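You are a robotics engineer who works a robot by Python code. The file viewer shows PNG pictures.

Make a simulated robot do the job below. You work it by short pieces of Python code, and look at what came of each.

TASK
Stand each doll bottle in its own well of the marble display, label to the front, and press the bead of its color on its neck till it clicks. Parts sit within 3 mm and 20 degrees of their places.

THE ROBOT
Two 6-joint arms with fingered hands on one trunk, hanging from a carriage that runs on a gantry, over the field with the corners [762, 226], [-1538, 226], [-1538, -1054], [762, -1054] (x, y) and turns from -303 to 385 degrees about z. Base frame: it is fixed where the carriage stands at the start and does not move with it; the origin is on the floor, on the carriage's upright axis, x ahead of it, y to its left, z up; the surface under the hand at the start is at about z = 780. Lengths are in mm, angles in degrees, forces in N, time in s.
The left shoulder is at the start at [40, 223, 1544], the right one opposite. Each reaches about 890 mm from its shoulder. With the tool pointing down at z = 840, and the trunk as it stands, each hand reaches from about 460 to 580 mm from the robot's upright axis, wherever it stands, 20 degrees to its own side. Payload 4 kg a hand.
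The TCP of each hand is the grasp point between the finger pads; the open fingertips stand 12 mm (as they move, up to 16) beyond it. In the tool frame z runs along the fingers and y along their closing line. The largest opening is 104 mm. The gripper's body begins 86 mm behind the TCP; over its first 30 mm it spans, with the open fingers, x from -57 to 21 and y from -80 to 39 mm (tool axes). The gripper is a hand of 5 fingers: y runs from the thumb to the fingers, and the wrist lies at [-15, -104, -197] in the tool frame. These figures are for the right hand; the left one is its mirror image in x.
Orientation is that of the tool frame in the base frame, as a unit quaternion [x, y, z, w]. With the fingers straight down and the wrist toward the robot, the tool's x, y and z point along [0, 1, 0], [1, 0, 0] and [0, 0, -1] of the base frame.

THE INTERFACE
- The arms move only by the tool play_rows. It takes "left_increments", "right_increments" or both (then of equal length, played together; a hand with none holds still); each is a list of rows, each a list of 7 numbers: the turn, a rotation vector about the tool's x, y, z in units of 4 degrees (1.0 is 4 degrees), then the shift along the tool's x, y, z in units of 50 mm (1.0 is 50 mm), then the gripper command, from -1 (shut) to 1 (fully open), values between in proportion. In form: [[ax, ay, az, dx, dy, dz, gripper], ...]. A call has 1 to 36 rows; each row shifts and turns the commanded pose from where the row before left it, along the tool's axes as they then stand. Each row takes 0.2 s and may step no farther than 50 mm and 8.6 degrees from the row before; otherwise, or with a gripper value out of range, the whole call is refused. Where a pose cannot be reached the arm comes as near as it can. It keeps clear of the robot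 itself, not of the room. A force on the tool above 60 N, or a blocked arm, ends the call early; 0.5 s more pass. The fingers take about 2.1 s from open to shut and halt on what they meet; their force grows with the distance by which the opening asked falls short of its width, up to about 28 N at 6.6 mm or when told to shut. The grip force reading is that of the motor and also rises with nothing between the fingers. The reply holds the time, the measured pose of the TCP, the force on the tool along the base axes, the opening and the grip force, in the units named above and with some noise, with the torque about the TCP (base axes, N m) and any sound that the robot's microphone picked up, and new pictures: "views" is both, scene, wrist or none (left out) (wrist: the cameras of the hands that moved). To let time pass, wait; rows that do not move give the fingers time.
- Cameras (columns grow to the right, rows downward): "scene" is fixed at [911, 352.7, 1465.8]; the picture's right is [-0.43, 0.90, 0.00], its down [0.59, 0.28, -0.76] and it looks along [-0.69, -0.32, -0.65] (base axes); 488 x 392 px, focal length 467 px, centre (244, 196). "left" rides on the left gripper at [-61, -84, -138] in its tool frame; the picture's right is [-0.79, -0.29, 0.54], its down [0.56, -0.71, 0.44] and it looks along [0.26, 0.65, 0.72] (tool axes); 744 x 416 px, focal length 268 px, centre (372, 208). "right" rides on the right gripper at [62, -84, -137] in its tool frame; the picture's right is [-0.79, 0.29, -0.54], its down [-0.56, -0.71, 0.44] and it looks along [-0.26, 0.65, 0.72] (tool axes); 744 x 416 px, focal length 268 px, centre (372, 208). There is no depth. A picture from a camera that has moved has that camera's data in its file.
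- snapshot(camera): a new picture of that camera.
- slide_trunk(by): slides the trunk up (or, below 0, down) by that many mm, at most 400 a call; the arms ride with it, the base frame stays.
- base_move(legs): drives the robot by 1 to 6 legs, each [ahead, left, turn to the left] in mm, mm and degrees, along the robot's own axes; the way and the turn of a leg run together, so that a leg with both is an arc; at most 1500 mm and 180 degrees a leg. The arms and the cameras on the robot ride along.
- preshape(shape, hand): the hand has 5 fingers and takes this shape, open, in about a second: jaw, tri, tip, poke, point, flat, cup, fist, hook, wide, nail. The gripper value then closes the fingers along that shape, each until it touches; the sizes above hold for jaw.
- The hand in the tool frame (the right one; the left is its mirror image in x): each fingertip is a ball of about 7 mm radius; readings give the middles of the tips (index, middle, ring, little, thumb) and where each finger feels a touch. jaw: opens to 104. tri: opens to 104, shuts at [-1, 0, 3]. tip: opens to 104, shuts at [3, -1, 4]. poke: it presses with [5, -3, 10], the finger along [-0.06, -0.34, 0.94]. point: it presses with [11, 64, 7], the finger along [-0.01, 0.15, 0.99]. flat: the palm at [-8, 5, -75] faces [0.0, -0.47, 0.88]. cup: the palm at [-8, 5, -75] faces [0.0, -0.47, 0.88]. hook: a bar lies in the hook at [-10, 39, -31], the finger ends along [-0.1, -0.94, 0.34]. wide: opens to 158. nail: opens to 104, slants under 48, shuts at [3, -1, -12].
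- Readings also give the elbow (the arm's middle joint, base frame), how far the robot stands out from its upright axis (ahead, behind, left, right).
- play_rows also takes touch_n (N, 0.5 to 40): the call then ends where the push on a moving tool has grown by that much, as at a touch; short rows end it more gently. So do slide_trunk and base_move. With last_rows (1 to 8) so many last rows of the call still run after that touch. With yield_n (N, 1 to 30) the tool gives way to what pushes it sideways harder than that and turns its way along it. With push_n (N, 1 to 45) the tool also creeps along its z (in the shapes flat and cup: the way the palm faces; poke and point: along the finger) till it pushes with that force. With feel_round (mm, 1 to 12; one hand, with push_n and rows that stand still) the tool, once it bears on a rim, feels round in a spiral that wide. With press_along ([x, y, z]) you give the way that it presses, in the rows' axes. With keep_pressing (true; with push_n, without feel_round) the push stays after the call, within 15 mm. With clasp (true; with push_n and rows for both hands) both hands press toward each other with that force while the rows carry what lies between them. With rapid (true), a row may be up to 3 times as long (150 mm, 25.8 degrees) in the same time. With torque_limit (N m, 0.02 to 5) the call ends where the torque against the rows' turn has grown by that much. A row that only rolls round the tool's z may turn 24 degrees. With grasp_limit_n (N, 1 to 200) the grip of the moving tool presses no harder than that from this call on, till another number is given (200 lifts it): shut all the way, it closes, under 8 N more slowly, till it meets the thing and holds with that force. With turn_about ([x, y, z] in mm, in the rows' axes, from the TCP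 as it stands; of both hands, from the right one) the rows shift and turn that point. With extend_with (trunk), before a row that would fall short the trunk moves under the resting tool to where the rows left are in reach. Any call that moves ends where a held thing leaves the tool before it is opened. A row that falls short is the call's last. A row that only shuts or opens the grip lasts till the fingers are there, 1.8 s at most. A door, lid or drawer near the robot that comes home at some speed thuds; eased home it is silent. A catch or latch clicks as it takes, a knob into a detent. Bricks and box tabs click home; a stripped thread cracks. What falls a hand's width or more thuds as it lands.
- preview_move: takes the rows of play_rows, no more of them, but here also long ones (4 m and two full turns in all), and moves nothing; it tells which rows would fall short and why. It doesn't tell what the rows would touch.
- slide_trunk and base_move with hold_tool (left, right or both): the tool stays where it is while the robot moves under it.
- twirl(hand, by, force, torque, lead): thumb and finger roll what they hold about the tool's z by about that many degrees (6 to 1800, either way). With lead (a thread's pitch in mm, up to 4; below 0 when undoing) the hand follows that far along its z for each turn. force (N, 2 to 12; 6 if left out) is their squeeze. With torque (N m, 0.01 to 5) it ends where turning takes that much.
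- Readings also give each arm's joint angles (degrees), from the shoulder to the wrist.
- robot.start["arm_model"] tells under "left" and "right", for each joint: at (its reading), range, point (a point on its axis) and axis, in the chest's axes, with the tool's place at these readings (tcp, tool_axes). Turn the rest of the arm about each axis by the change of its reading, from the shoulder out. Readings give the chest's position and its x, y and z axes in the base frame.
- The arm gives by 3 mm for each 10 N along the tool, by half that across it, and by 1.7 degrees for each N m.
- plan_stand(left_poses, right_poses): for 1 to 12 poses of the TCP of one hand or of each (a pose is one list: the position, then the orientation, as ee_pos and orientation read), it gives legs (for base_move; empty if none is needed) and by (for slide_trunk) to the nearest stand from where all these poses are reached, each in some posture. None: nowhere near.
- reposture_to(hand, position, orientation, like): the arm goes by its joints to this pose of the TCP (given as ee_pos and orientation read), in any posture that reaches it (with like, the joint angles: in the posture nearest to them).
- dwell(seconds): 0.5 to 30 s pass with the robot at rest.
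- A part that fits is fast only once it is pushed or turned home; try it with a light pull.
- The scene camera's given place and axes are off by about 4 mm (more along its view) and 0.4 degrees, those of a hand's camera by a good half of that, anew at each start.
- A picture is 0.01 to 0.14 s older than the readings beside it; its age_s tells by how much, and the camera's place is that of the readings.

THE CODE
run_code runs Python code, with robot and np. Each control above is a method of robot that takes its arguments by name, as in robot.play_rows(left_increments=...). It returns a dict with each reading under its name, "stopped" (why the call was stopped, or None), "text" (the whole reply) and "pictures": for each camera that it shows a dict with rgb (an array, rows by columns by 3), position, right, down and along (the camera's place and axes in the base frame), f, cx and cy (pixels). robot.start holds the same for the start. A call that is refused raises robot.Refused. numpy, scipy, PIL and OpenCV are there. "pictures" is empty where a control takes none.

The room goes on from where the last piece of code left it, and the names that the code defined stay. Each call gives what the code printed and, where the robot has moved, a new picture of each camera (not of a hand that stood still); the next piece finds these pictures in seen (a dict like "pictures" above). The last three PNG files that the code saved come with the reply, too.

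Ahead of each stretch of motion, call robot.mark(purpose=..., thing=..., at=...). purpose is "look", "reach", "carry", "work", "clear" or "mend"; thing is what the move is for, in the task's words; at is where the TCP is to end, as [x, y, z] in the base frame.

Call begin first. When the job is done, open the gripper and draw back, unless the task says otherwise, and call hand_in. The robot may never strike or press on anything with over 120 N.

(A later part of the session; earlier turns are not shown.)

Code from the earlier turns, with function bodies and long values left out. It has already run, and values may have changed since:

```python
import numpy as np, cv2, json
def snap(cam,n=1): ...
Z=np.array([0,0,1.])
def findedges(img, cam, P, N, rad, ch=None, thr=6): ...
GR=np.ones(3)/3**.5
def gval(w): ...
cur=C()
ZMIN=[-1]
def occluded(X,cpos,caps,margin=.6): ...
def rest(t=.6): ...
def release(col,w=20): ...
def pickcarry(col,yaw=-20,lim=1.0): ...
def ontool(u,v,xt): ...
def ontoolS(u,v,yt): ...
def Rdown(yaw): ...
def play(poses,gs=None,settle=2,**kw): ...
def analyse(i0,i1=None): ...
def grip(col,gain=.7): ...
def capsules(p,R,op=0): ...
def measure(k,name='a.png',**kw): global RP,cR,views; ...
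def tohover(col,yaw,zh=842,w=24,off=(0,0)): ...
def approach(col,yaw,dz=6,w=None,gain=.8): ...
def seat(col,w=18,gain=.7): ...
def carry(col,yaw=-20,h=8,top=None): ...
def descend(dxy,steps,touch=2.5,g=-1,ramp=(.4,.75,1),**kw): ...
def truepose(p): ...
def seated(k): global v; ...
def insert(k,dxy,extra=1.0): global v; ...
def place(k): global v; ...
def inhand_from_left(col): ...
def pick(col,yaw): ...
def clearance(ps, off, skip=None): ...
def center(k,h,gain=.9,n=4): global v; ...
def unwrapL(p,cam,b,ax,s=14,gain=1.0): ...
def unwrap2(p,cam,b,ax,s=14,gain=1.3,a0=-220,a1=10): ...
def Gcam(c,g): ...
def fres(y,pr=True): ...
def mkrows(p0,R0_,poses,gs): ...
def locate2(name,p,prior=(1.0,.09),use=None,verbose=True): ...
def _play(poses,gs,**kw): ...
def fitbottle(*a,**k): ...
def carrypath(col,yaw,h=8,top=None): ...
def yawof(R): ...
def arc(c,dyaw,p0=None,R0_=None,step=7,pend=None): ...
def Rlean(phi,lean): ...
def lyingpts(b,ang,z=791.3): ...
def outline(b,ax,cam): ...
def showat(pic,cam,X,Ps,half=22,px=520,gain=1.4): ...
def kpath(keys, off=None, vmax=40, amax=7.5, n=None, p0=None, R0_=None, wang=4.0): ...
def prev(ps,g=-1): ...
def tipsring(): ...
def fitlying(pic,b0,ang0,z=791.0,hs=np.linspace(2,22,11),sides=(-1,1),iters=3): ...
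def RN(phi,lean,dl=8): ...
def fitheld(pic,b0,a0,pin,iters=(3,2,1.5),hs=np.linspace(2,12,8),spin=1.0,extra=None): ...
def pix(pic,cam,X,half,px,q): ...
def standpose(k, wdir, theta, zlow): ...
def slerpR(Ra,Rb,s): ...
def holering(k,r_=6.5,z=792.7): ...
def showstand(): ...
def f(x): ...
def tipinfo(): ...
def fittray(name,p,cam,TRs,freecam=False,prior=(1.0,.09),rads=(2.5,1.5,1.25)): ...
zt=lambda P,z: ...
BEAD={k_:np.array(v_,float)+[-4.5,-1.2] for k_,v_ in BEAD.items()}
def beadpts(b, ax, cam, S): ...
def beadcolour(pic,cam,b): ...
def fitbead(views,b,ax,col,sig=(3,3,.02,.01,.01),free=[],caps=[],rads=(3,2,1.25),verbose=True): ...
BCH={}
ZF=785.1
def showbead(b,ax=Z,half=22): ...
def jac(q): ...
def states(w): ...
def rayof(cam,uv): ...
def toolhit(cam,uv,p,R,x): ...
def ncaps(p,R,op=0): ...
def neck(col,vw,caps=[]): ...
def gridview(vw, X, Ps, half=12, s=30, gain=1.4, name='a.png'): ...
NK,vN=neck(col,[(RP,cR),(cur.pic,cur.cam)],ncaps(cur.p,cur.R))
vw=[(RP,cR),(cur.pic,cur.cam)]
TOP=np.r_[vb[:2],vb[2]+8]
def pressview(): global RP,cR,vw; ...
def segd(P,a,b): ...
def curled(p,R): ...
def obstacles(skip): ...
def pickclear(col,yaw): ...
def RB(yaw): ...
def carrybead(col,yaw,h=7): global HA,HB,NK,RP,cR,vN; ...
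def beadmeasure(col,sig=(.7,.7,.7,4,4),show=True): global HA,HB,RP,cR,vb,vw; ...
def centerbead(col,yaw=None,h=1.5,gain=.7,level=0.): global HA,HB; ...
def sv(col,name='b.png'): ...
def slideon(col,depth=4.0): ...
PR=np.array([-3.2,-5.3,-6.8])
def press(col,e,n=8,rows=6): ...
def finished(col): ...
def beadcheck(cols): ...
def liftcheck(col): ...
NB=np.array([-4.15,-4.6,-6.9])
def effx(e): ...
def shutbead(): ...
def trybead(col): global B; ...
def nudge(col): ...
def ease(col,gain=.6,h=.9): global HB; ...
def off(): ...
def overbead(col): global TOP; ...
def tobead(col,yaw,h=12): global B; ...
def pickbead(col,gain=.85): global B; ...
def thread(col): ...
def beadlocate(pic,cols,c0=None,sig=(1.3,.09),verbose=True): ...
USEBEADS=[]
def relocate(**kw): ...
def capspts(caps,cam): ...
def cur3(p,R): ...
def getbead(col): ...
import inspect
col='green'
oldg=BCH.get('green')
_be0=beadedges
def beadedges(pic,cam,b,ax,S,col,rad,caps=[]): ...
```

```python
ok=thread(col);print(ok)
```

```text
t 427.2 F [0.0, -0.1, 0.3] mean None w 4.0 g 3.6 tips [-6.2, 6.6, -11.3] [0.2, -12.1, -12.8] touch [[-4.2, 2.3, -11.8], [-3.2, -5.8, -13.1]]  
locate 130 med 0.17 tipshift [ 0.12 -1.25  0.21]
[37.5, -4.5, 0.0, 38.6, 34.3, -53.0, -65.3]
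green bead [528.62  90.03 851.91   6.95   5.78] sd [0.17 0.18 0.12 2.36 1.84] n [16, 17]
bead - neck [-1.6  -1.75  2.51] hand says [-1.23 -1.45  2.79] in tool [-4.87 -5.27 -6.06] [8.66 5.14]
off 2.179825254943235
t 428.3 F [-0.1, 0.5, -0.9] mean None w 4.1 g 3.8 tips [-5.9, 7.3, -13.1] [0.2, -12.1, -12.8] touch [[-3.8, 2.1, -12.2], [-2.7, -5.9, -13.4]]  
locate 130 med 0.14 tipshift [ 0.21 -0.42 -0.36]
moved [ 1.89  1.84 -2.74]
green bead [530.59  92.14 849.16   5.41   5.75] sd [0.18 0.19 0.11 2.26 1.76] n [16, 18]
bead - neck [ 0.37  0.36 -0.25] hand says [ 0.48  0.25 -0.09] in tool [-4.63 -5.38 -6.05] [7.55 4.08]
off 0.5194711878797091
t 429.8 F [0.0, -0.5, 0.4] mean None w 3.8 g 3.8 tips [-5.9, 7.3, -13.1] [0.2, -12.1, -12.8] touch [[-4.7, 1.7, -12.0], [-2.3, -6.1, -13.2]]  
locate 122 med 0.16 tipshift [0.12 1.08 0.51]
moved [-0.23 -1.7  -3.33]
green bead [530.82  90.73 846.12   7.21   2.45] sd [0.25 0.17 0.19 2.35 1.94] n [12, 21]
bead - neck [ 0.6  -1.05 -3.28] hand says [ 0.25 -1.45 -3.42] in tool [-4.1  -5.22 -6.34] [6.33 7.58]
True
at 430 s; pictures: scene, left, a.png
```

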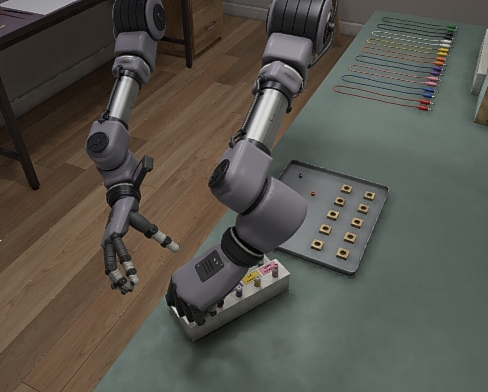

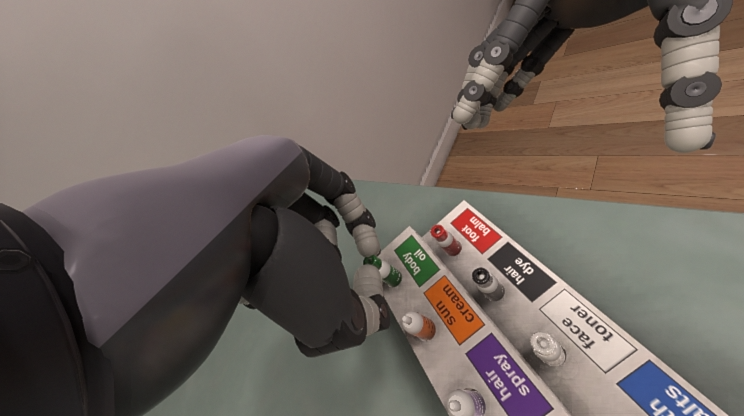

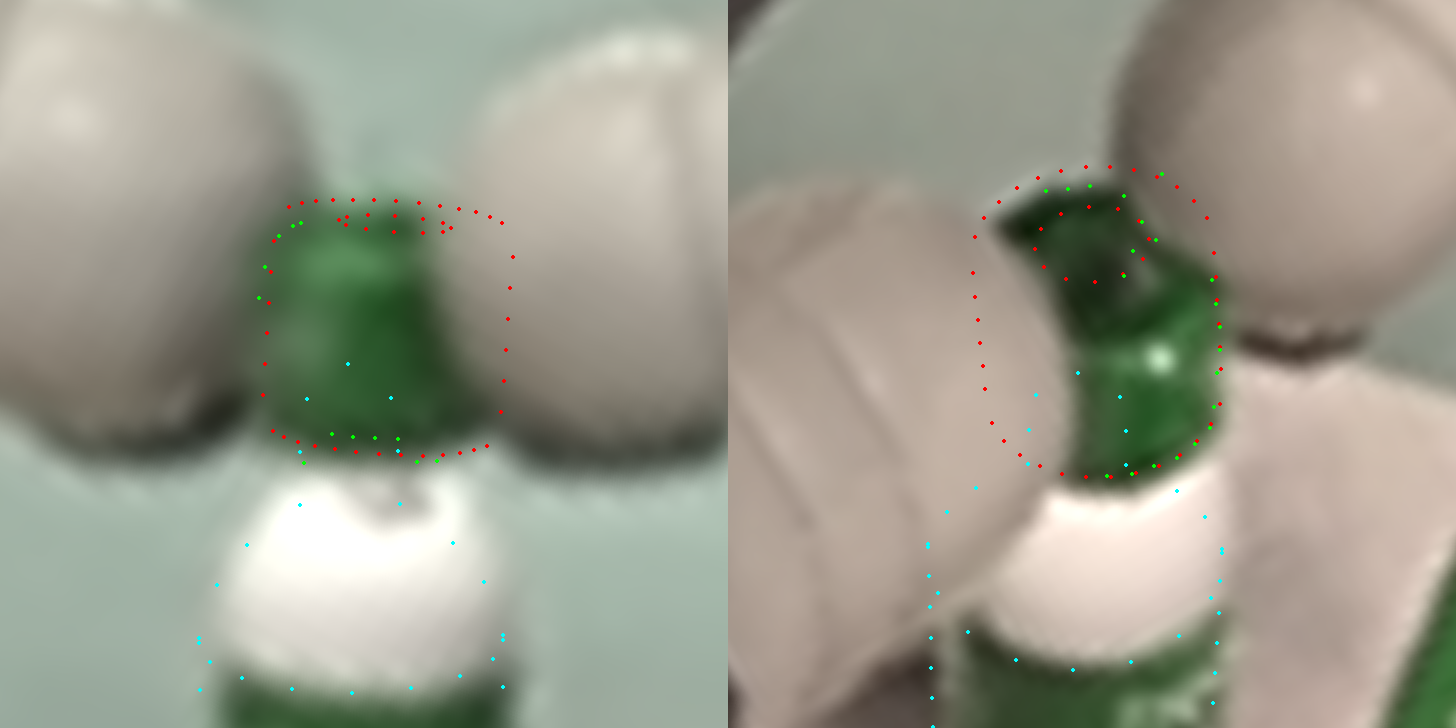

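```python
def overbead(col):
    global TOP
    TOP=NK+[0,0,-4.6+8];aim=TOP+[-.9,-.1,3.7];c0=cur.p+cur.R@PR;d=aim-c0;p0=cur.p.copy()
    ps=[(p0,cur.R)]+[(p0+np.r_[d[:2]*a_*.8,d[2]*b_],cur.R) for a_,b_ in [(.2,.2),(.5,.6),(.85,.92),(1,1),(1,1)]]
    r=play(ps,[gval(15)]*5+[-1],settle=0,grasp_limit_n=5);relocate();e=cur.p+cur.R@PR-TOP-[-.9,-.1,0];print('press point - aim',e,'tool',cur.R.T@e);pressview()
    v_,ob,sh=fitbead(vw,NK-[0,0,4.6],Z,col,sig=(.6,.6,1,4,4),caps=ncaps(cur.p,cur.R,-4),verbose=False);print('bead - neck',v_[:3]-NK,'tilt',v_[3:5])
    return r['left_grip_width']<1.5 and np.linalg.norm(e[:2])<2.3 and e[2]>-.5 and v_[2]-NK[2]<-3.6 and np.hypot(*v_[3:5])<9,e
ok,e=overbead(col); print(ok,e)
if ok: print(press(col,e))
```

```text
t 433.1 F [-0.3, 0.7, -0.2] mean None w 0.1 g 4.9 tips [-6.1, 3.2, -11.1] [-0.1, -7.2, -13.5] touch []  
locate 133 med 0.17 tipshift [ 0.1  -0.57  0.92]
press point - aim [0.76 1.81 3.18] tool [ 1.85 -0.42 -3.22]
bead - neck [-0.   -0.08 -3.72] tilt [0.26 3.74]
True [0.76 1.81 3.18]
t 434.5 F [-0.7, 0.1, 8.6] mean [-1.2, 0.01, 7.51] w 0.1 g 5.3 tips [-6.1, 2.3, -11.5] [0.2, -6.9, -13.8] touch [[-4.8, -3.8, -7.9]]  ['heard: snap']
locate 129 med 0.16 tipshift [-1.06  0.33 -0.34]
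moved [ 2.04 -1.22 -4.91]
index [-6.1, 2.3, -11.5] [533.6  86.9 857.1]
thumb [0.2, -6.9, -13.8] [530.8  97.8 858.7]
touch4 [-4.8, -3.8, -7.9] [530.1  91.8 853.1]
True
at 435 s; pictures: scene, left, a.png
```

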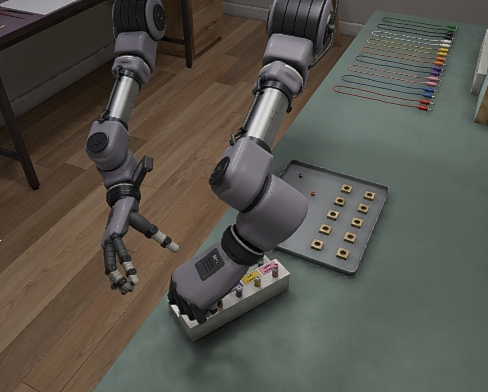

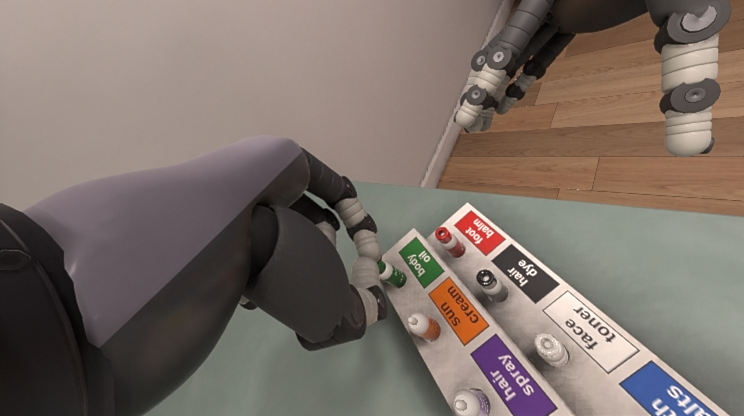

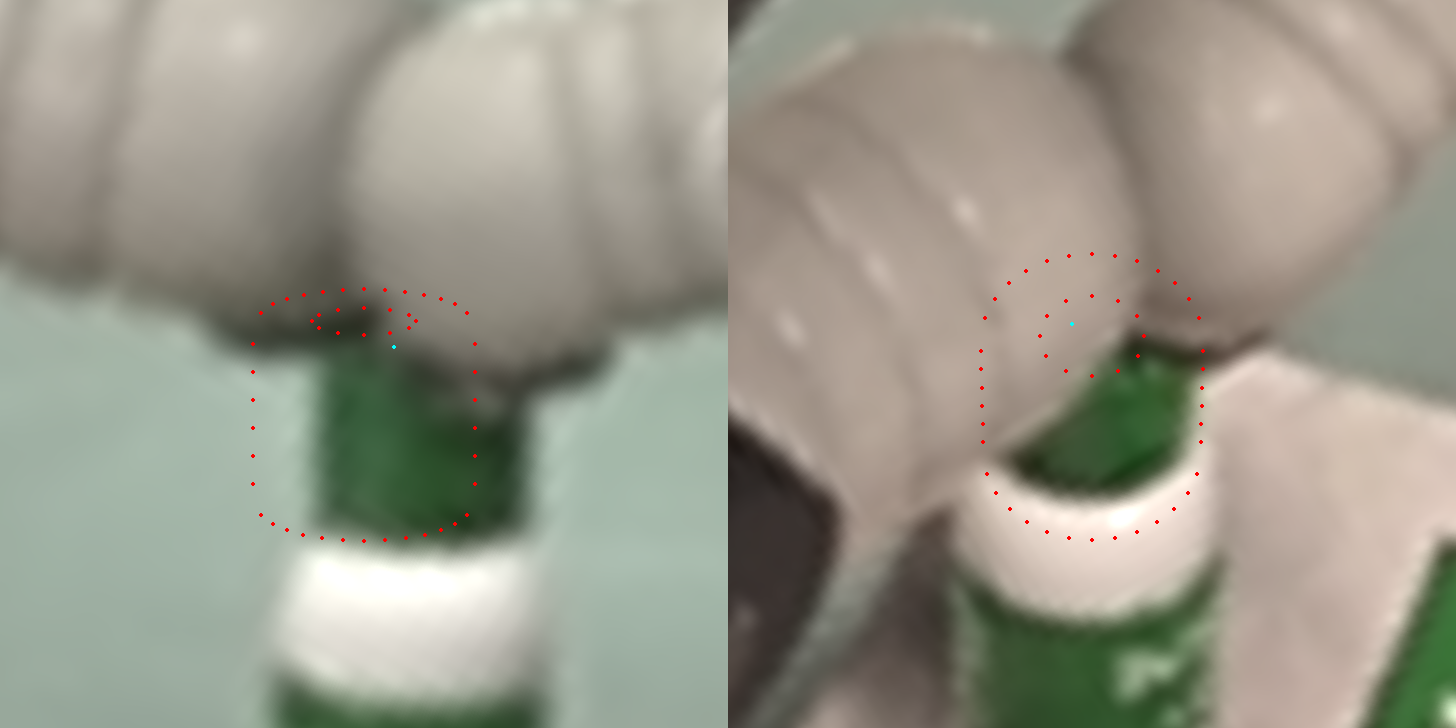

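```python
finished('green');col='orange'
print({y:round(pickclear(col,y),1) for y in (-35,-42,-48)})
ok=tobead(col,-42,h=16);print(ok);beadcheck(['green','red'])
```

```text
{-35: np.float64(17.0), -42: np.float64(15.1), -48: np.float64(13.5)}
rows 18 clearance 20.813351212357475 pick clearance 15.088469960173327
t 438.7 F [0.1, -1.0, 0.1] mean [0.28, -0.06, 0.15] w 18.1 g 0.0 tips [-7.3, 16.0, -11.2] [-0.1, -16.8, -12.7] touch []  
locate 61 med 0.13 tipshift [-0.6  -1.26  0.16]
true err [-1.93  2.48 -4.5 ]
orange bead [122.43 148.28 785.1    0.    -0.  ] sd [0.07 0.06 0.02 0.01 0.01] n [49]
bead moved [0.02 0.26] err tool [-2.12  1.42 13.77]
True
green bead - well [-0.    0.18 20.28]
red bead - well [ 0.34  0.03 20.15]
green foot - well [ 0.04 -0.01 -9.42] tilt [1.18 0.51]
red foot - well [ 0.01  0.03 -9.31] tilt [0.53 0.35]
at 439 s; pictures: scene, left, a.png, c.png
```

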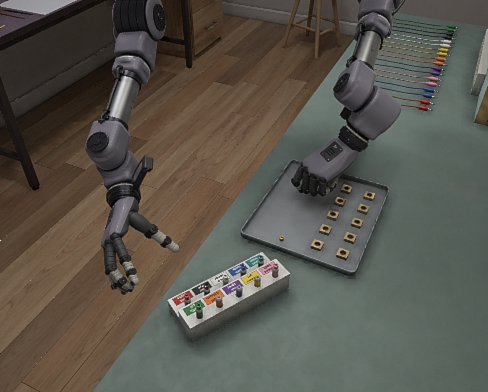

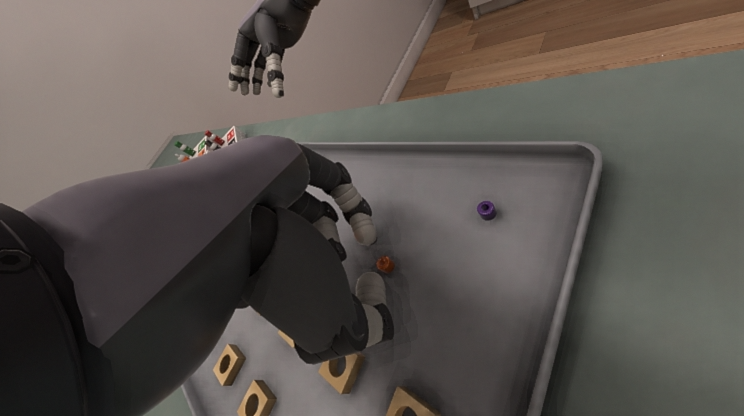

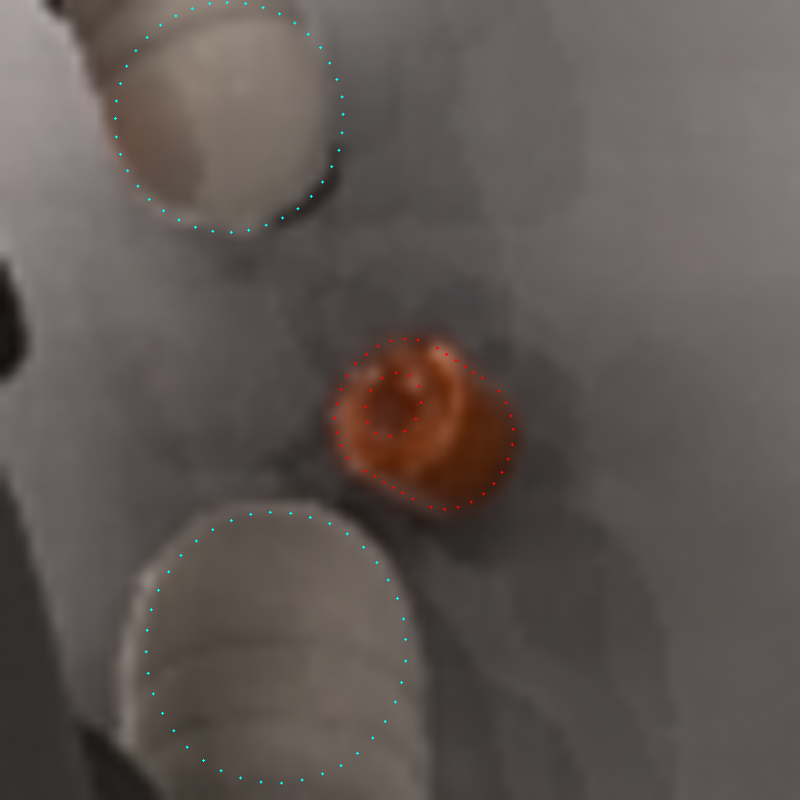

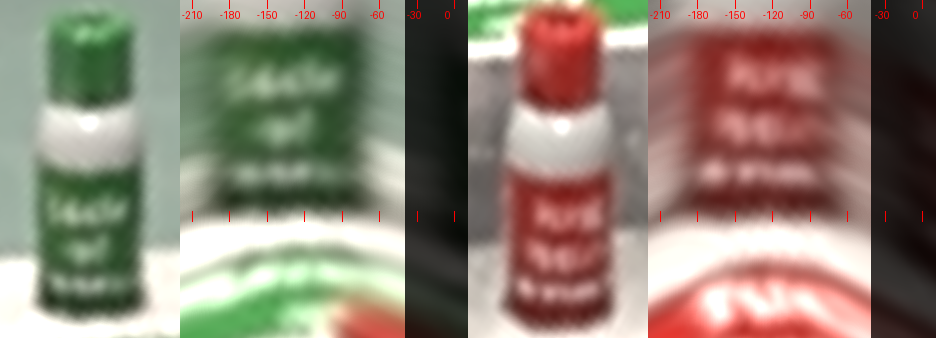

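```python
ok=getbead(col);print(ok)
```

```text
t 441.3 F [0.3, 0.0, -0.6] mean None w 18.0 g 0.0 tips [-7.3, 16.0, -11.2] [-0.1, -16.8, -12.7] touch [[-5.1, -12.9, -5.7]] STOP:stopped in row 10 (left hand): the force on the tool changed by as much as was asked; the commanded pose now lies on the row's line, as far along as the tool got 
locate 99 med 0.14 tipshift [-0.95  0.64 -1.76]
moved [ -0.68  -2.9  -13.54]
index [-7.3, 16.0, -11.2] [132.9 133.8 791.1]
thumb [-0.1, -16.8, -12.7] [113.4 161.1 791.6]
touch4 [-5.1, -12.9, -5.7] [113.1 154.7 784.8]
orange bead [122.4  148.29 785.1    0.    -0.  ] sd [0.07 0.06 0.02 0.01 0.01] n [46]
err tool [0.44 0.37 0.2 ] eff 0.5411300800398059
t 443.1 F [0.2, -0.2, 0.5] mean [-0.42, -0.05, 1.26] w 4.4 g 4.0 tips [-6.6, 6.5, -11.7] [-0.7, -11.2, -13.7] touch [[-5.1, 3.2, -10.8], [-2.9, -5.3, -12.1]]  
locate 102 med 0.14 tipshift [-0.98  0.6  -1.72]
moved (tool) [0.16 0.11 0.35]
index [-6.6, 6.5, -11.7] [126.6 140.7 791. ]
thumb [-0.7, -11.2, -13.7] [117.3 157.  792.4]
touch0 [-5.1, 3.2, -10.8] [125.1 144.  790. ]
touch4 [-2.9, -5.3, -12.1] [120.3 151.4 791. ]
True
at 443 s; pictures: scene, left, a.png
```

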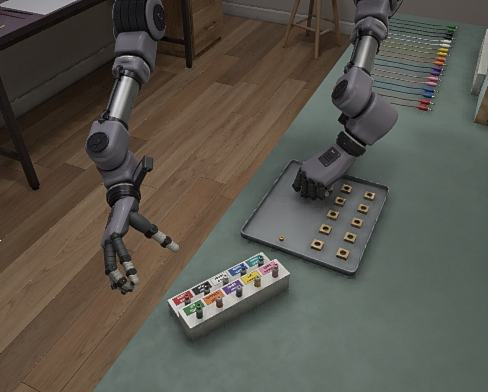

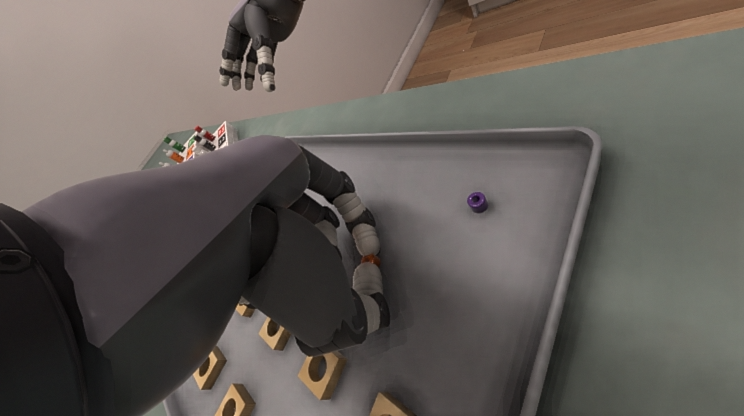

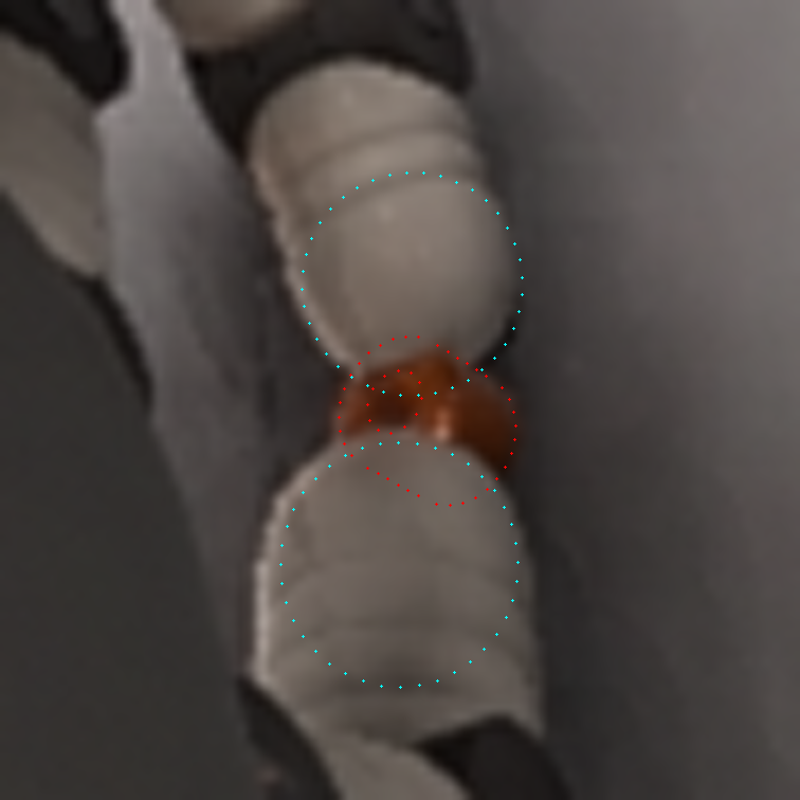

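```python
carrybead(col,-42)
```

```text
rows 17
t 446.9 F [0.1, -0.2, 1.2] mean [0.11, 0.03, 0.08] w 4.6 g 3.8 tips [-6.6, 6.5, -11.7] [-0.2, -12.1, -14.0] touch [[-5.3, 1.8, -11.9], [-1.5, -6.0, -12.7]]  
locate 164 med 0.16 tipshift [ 0.5  -0.2  -0.15]
true err [ 1.01 -2.42  0.01]
neck tip - well [ 0.34 -0.47 25.89] tilt [ 0.36 -0.25] n [48, 39]
orange bead [499.5  108.78 856.54  -2.82   2.78] sd [0.16 0.14 0.09 1.75 1.45] n [24, 27]
bead - neck [ 0.92 -2.01  7.29] hand says [ 0.67 -1.95  7.12] in tool [-3.28 -4.56 -6.75] [ 0.28 -0.  ]
at 447 s; pictures: scene, left, a.png
```

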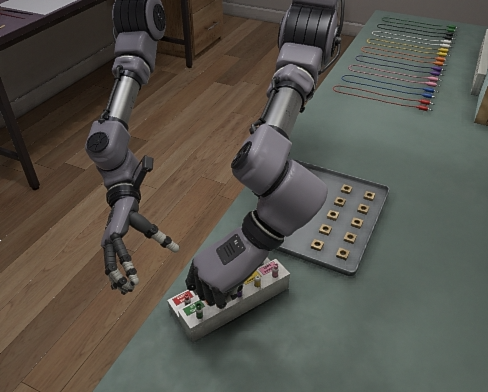

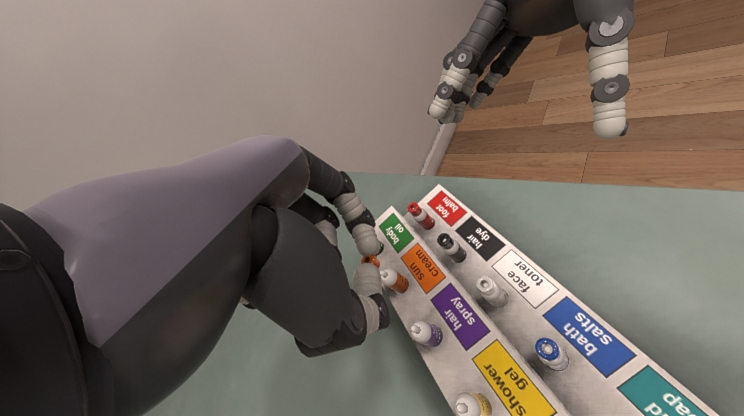

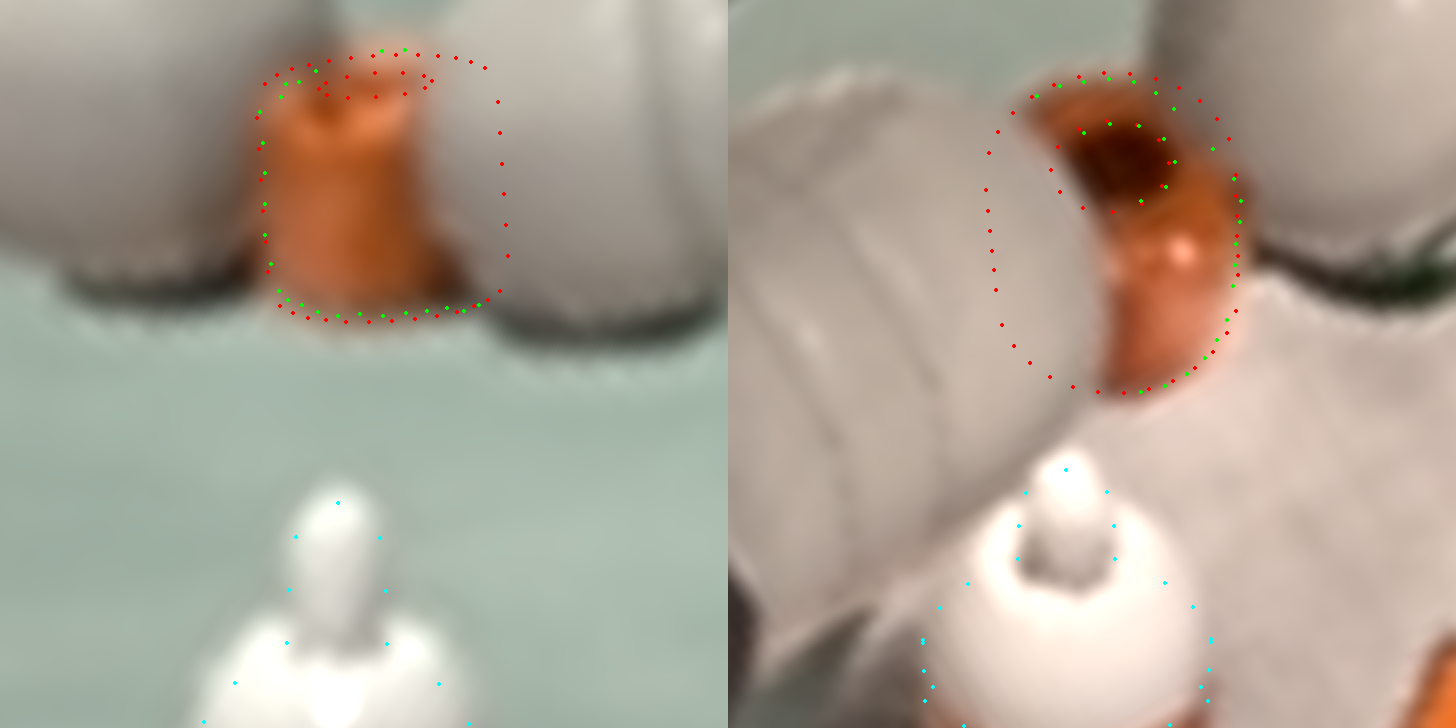

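```python
ok=thread(col);print(ok)
```

```text
t 448.1 F [0.3, -0.2, 0.4] mean None w 4.7 g 3.2 tips [-6.6, 6.5, -11.7] [-0.3, -11.7, -13.4] touch [[-5.2, 2.6, -12.2], [-3.7, -6.3, -12.8]]  
locate 158 med 0.16 tipshift [ 0.23 -0.38  0.47]
[28.3, -2.6, 0.0, 54.2, 33.8, -59.1, -63.1]
orange bead [497.18 109.67 852.08  -1.58   1.79] sd [0.15 0.13 0.09 1.71 1.38] n [25, 25]
bead - neck [-1.4  -1.12  2.83] hand says [-0.9  -0.82  2.88] in tool [-3.87 -4.79 -6.68] [0.41 1.68]
off 1.559944289793314
t 448.9 F [0.8, 0.1, 0.2] mean None w 4.7 g 3.3 tips [-6.6, 6.5, -11.7] [-0.3, -11.7, -13.4] touch [[-4.8, 2.6, -12.1], [-3.6, -5.7, -12.4]]  
locate 163 med 0.16 tipshift [ 0.87  0.19 -0.13]
moved [ 0.76  0.9  -1.64]
orange bead [498.11 110.54 850.34  -2.59   1.82] sd [0.15 0.13 0.09 1.7  1.32] n [24, 26]
bead - neck [-0.47 -0.25  1.09] hand says [-0.38 -0.09  1.22] in tool [-3.77 -4.67 -6.57] [-0.15  0.8 ]
off 0.47261661506979447
t 450.5 F [0.2, 0.1, -0.1] mean None w 4.5 g 3.5 tips [-6.6, 6.5, -11.7] [0.4, -11.7, -13.7] touch [[-4.2, 1.8, -12.0], [-3.2, -6.6, -12.6]]  
locate 156 med 0.15 tipshift [-0.86  0.38  0.4 ]
moved [ 1.16  0.94 -5.19]
orange bead [499.44 111.55 845.42  -3.93   2.45] sd [0.16 0.14 0.09 1.9  1.36] n [25, 23]
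bead - neck [ 0.86  0.76 -3.83] hand says [ 0.78  0.86 -3.97] in tool [-3.61 -4.57 -6.82] [-0.62 -0.6 ]
True
at 451 s; pictures: scene, left, a.png
```

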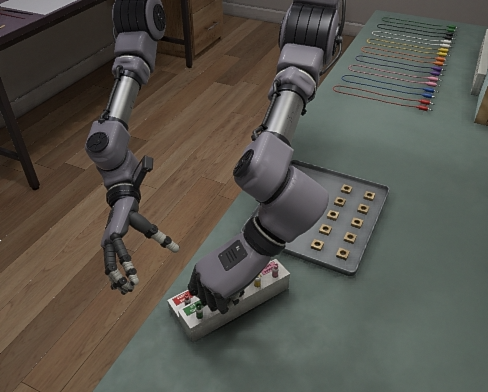

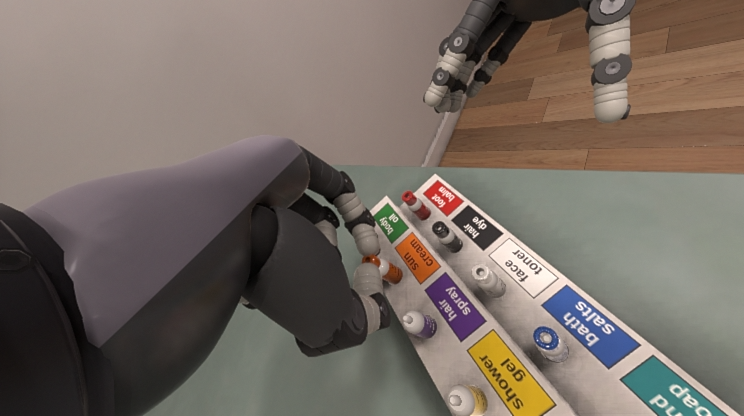

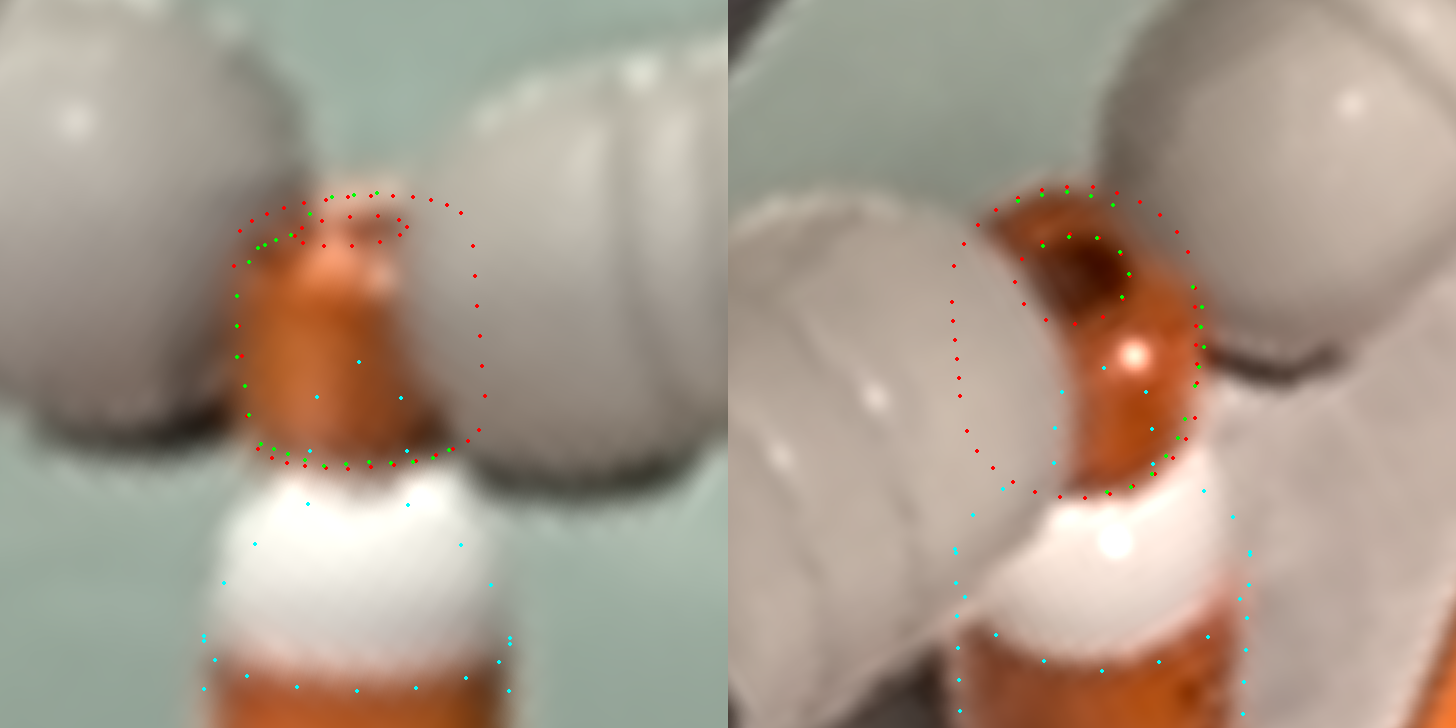

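```python
ok,e=overbead(col); print(ok,e)
if ok: print(press(col,e))
```

```text
t 453.9 F [-0.8, -0.6, 0.1] mean None w 0.0 g 4.5 tips [-6.6, 1.6, -11.7] [-0.4, -7.4, -13.3] touch []  
locate 164 med 0.17 tipshift [-1.36  1.17 -0.3 ]
press point - aim [ 0.48 -0.12  3.3 ] tool [ 0.25  0.66 -3.26]
bead - neck [-0.12 -0.28 -4.32] tilt [-1.05  2.68]
True [ 0.48 -0.12  3.3 ]
t 455.3 F [-0.9, -0.1, 9.1] mean [-0.56, 0.11, 5.16] w 0.0 g 4.9 tips [-6.6, 1.6, -11.7] [-0.6, -6.8, -14.0] touch [[-3.5, -4.5, -7.4]]  ['heard: snap']
locate 157 med 0.16 tipshift [ 0.49  0.1  -0.56]
moved [ 2.17  1.11 -5.  ]
index [-6.6, 1.6, -11.7] [500.8 106.4 857.1]
thumb [-0.6, -6.8, -14.0] [498.5 116.6 858.8]
touch4 [-3.5, -4.5, -7.4] [498.7 112.6 852.4]
True
at 455 s; pictures: scene, left, a.png
```

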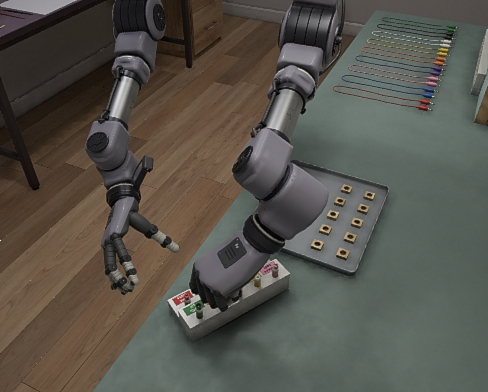

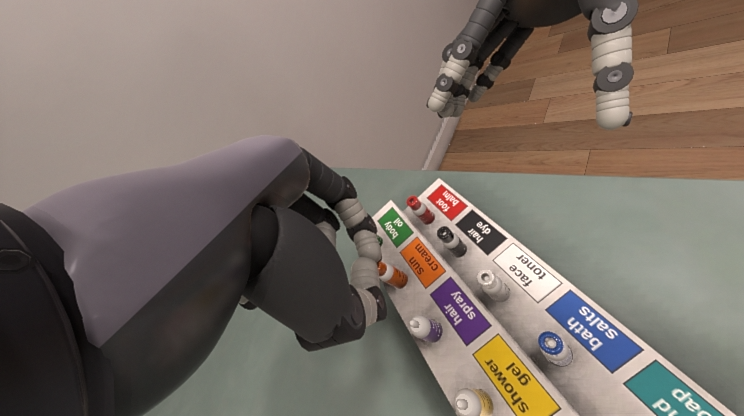

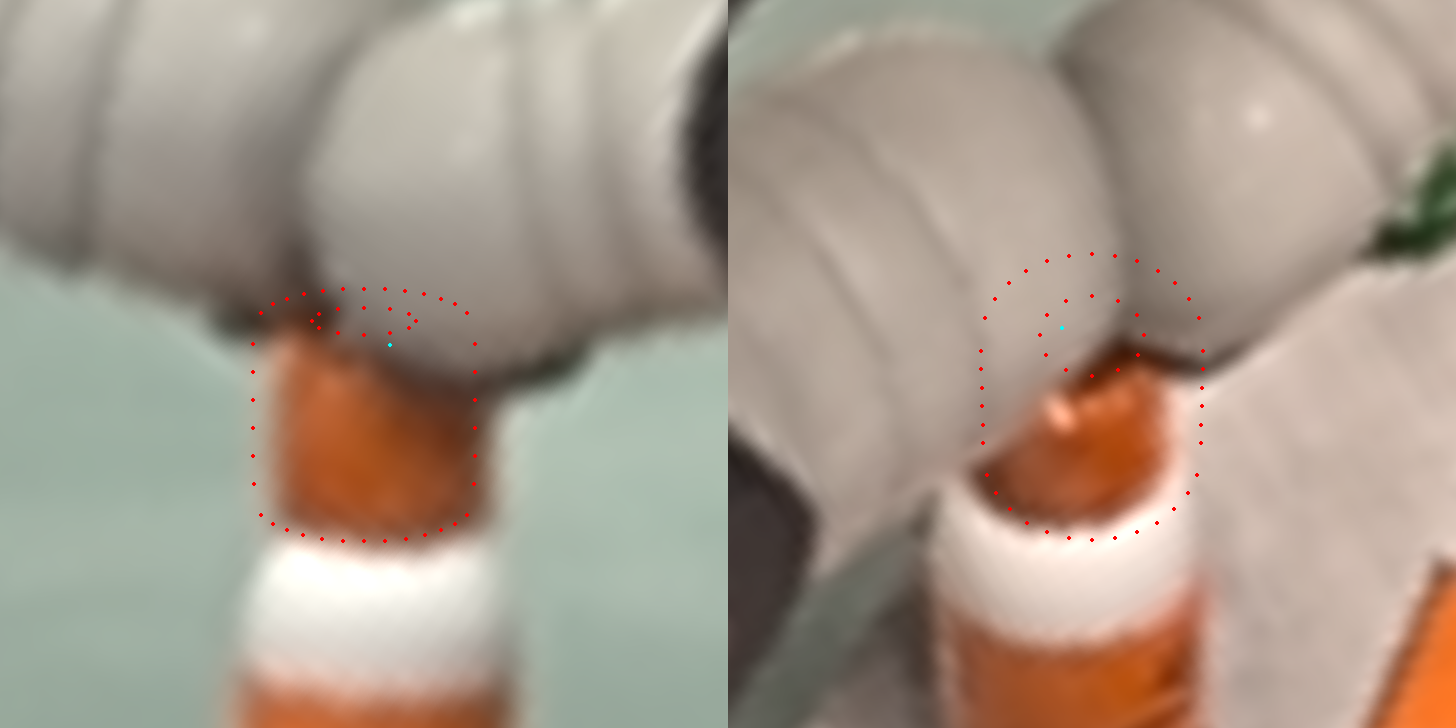

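```python
finished('orange');col='purple'
for c_ in ('purple','yellow'):
    print(c_,{y:round(float(pickclear(c_,y)),1) for y in (-20,-30,-40,-45,-50,-55,-60,-70)})
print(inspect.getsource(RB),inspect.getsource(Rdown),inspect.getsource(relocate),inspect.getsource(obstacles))
for y in (-45,-50,-55,-60):
    Rg=RB(y);print(y,prev([(np.r_[BEAD[col],ZF+40]-Rg@NB,Rg),(np.r_[BEAD[col],ZF]-Rg@NB,Rg)]))
```

```text
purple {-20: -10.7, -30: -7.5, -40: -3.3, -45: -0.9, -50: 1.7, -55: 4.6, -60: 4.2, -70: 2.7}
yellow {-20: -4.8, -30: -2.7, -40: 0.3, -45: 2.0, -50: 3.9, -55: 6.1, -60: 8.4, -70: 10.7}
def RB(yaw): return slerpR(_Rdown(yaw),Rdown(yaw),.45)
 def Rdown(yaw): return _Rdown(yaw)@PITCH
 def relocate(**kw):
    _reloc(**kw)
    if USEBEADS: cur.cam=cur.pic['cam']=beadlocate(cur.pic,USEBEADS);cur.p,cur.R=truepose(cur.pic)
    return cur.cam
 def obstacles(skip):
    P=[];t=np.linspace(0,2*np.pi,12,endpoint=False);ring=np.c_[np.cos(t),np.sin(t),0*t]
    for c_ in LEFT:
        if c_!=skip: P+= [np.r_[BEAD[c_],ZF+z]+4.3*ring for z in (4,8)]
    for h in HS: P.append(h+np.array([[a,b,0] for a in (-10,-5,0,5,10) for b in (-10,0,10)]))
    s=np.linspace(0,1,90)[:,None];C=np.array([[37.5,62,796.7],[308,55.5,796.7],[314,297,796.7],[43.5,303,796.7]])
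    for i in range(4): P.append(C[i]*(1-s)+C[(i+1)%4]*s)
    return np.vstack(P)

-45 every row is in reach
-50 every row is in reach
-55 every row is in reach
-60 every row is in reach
at 455 s; pictures: scene
```

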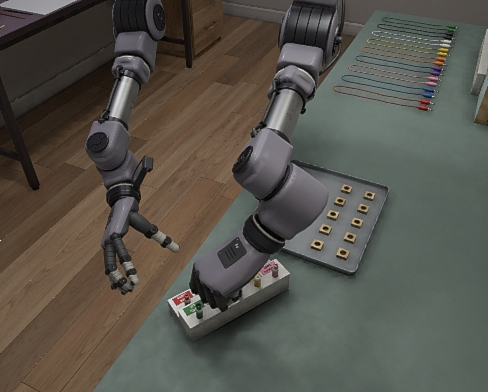

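```python
ok=tobead(col,-57,h=17);print(ok);beadcheck(['orange','green'])
```

```text
rows 18 clearance 38.53860968053834 pick clearance 4.847123828551766
t 459.4 F [-0.3, 0.2, 0.6] mean [0.04, 0.33, 0.49] w 17.8 g 0.1 tips [-6.9, 15.3, -12.1] [-0.6, -17.5, -12.8] touch []  
locate 9 med 0.07 tipshift [-0.26  0.04 -0.41]
true err [-3.46  0.63 -4.64]
purple bead [ 72.84  98.95 785.1   -0.     0.  ] sd [0.21 0.13 0.02 0.01 0.01] n [8]
bead moved [ 0.1  -2.32] err tool [-0.6   3.36 14.69]
False
orange bead - well [ 0.37 -0.04 20.26]
green bead - well [ 0.15  0.05 20.28]
orange foot - well [ 0.13 -0.01 -9.41] tilt [1.28 0.97]
green foot - well [ 0.03 -0.03 -9.52] tilt [ 0.47 -0.46]
at 459 s; pictures: scene, left, a.png, c.png
```

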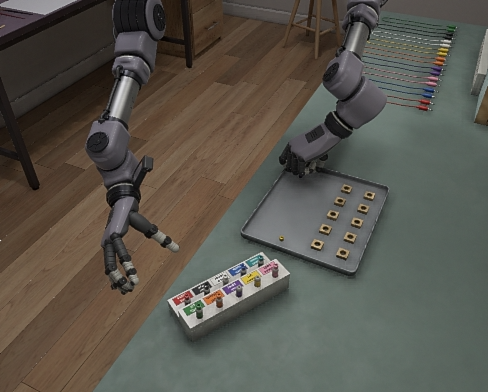

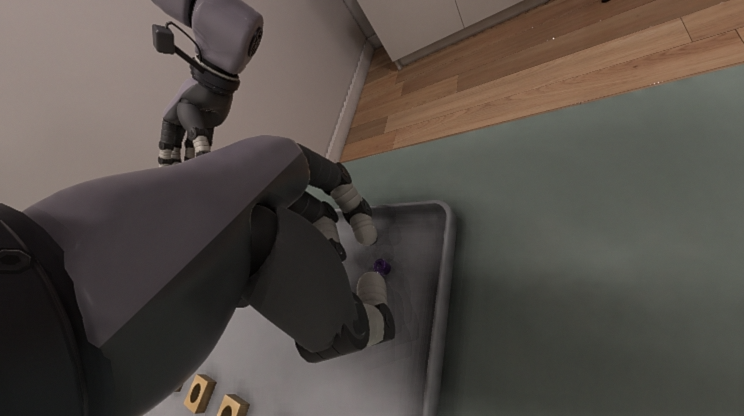

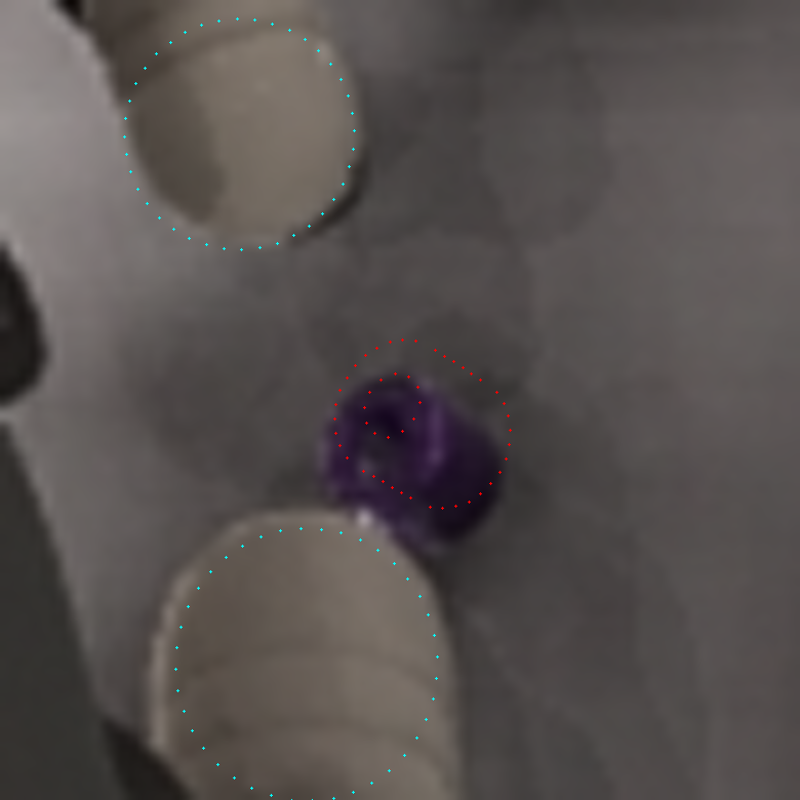

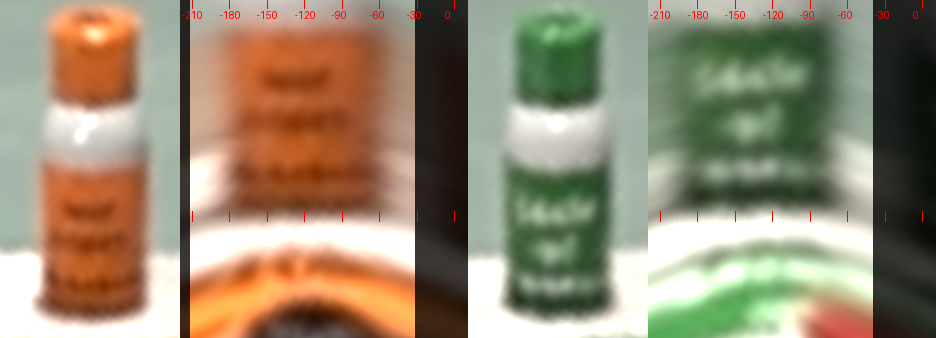

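```python
oldp=BCH['purple'].copy()
v_=np.array([.1,1,-.25]);BCH['purple']=v_/np.linalg.norm(v_)
cur.pic2=snap('left',10)
ZMIN[0]=0;B=np.r_[BEAD[col],ZF]
v,ob,sh=fitbead([(cur.pic2,cur.cam)],B,Z,col,caps=ncaps(cur.p,cur.R,7),rads=(4,2.5,1.5,1.25));print('bead moved',v[:2]-B[:2],'err tool',cur.R.T@(v[:3]-cur.p)-NB)
v,ob,sh=fitbead([(cur.pic,cur.cam)],B,Z,col,caps=ncaps(cur.p,cur.R,7),rads=(4,2.5,1.5,1.25));print('bead moved',v[:2]-B[:2],'err tool',cur.R.T@(v[:3]-cur.p)-NB)
showbead(v[:3])
```

```text
purple bead [ 73.11 101.27 785.1   -0.    -0.  ] sd [0.07 0.06 0.02 0.01 0.01] n [43]
bead moved [0.37 0.01] err tool [ 0.9   1.56 14.63]
purple bead [ 73.11 101.25 785.1    0.    -0.  ] sd [0.08 0.06 0.02 0.01 0.01] n [43]
bead moved [ 0.37 -0.01] err tool [ 0.89  1.58 14.63]
at 459 s; pictures: a.png
```

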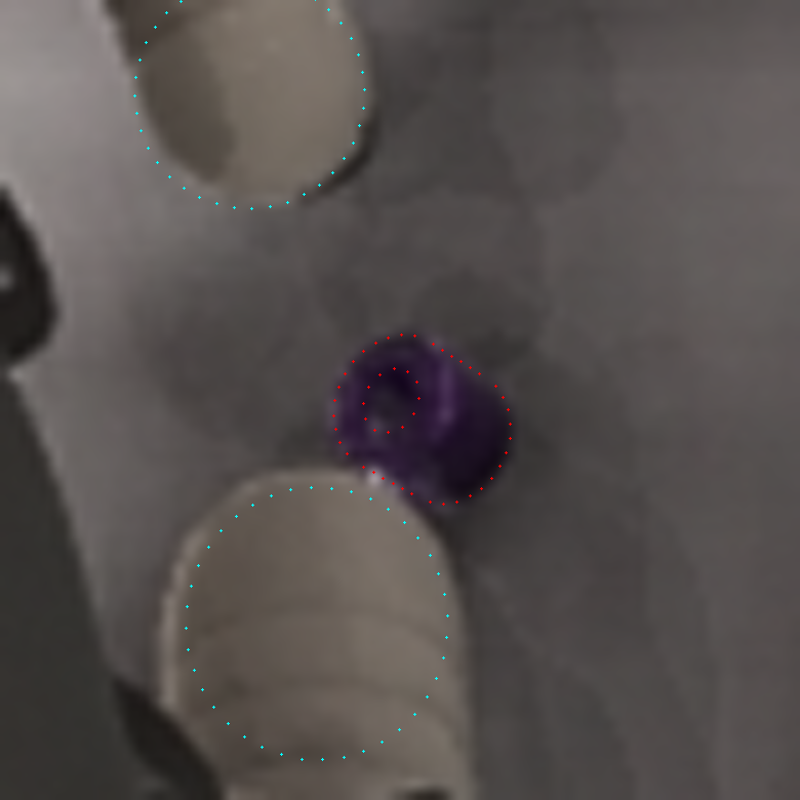

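```python
B=np.r_[v[:2],ZF]
ok=getbead(col);print(ok)
```

```text
t 461.6 F [0.1, 0.2, -0.4] mean None w 17.8 g 0.0 tips [-6.9, 15.3, -12.1] [-0.6, -17.5, -12.8] touch [[-12.7, 38.9, -14.4]]  
locate 3 med 0.05 tipshift [0.   0.02 0.01]
moved [  2.49  -2.47 -13.61]
index [-6.9, 15.3, -12.1] [ 80.8  84.1 792.8]
thumb [-0.6, -17.5, -12.8] [ 68.1 115.  792.4]
touch0 [-12.7, 38.9, -14.4] [ 88.8  61.3 795.9]
purple bead [ 73.56 100.5  785.1    0.    -0.  ] sd [0.08 0.07 0.02 0.01 0.01] n [42]
err tool [ 0.1  -0.55  0.93] eff -0.0598347069567218
t 463.1 F [0.1, 0.5, 0.4] mean [0.0, 0.02, 0.76] w 4.7 g 3.1 tips [-5.8, 6.7, -12.0] [-0.7, -12.1, -13.6] touch [[-5.4, 2.6, -12.3], [-3.0, -6.1, -12.6]]  
locate 3 med 0.08 tipshift [-0.01 -0.11 -0.05]
moved (tool) [ 0.23 -0.18  0.66]
index [-5.8, 6.7, -12.0] [ 77.1  92.2 791.8]
thumb [-0.7, -12.1, -13.6] [ 71.1 110.7 792.7]
touch0 [-5.4, 2.6, -12.3] [ 75.2  95.8 791.9]
touch4 [-3.0, -6.1, -12.6] [ 72.4 104.4 791.9]
True
at 463 s; pictures: scene, left, a.png
```

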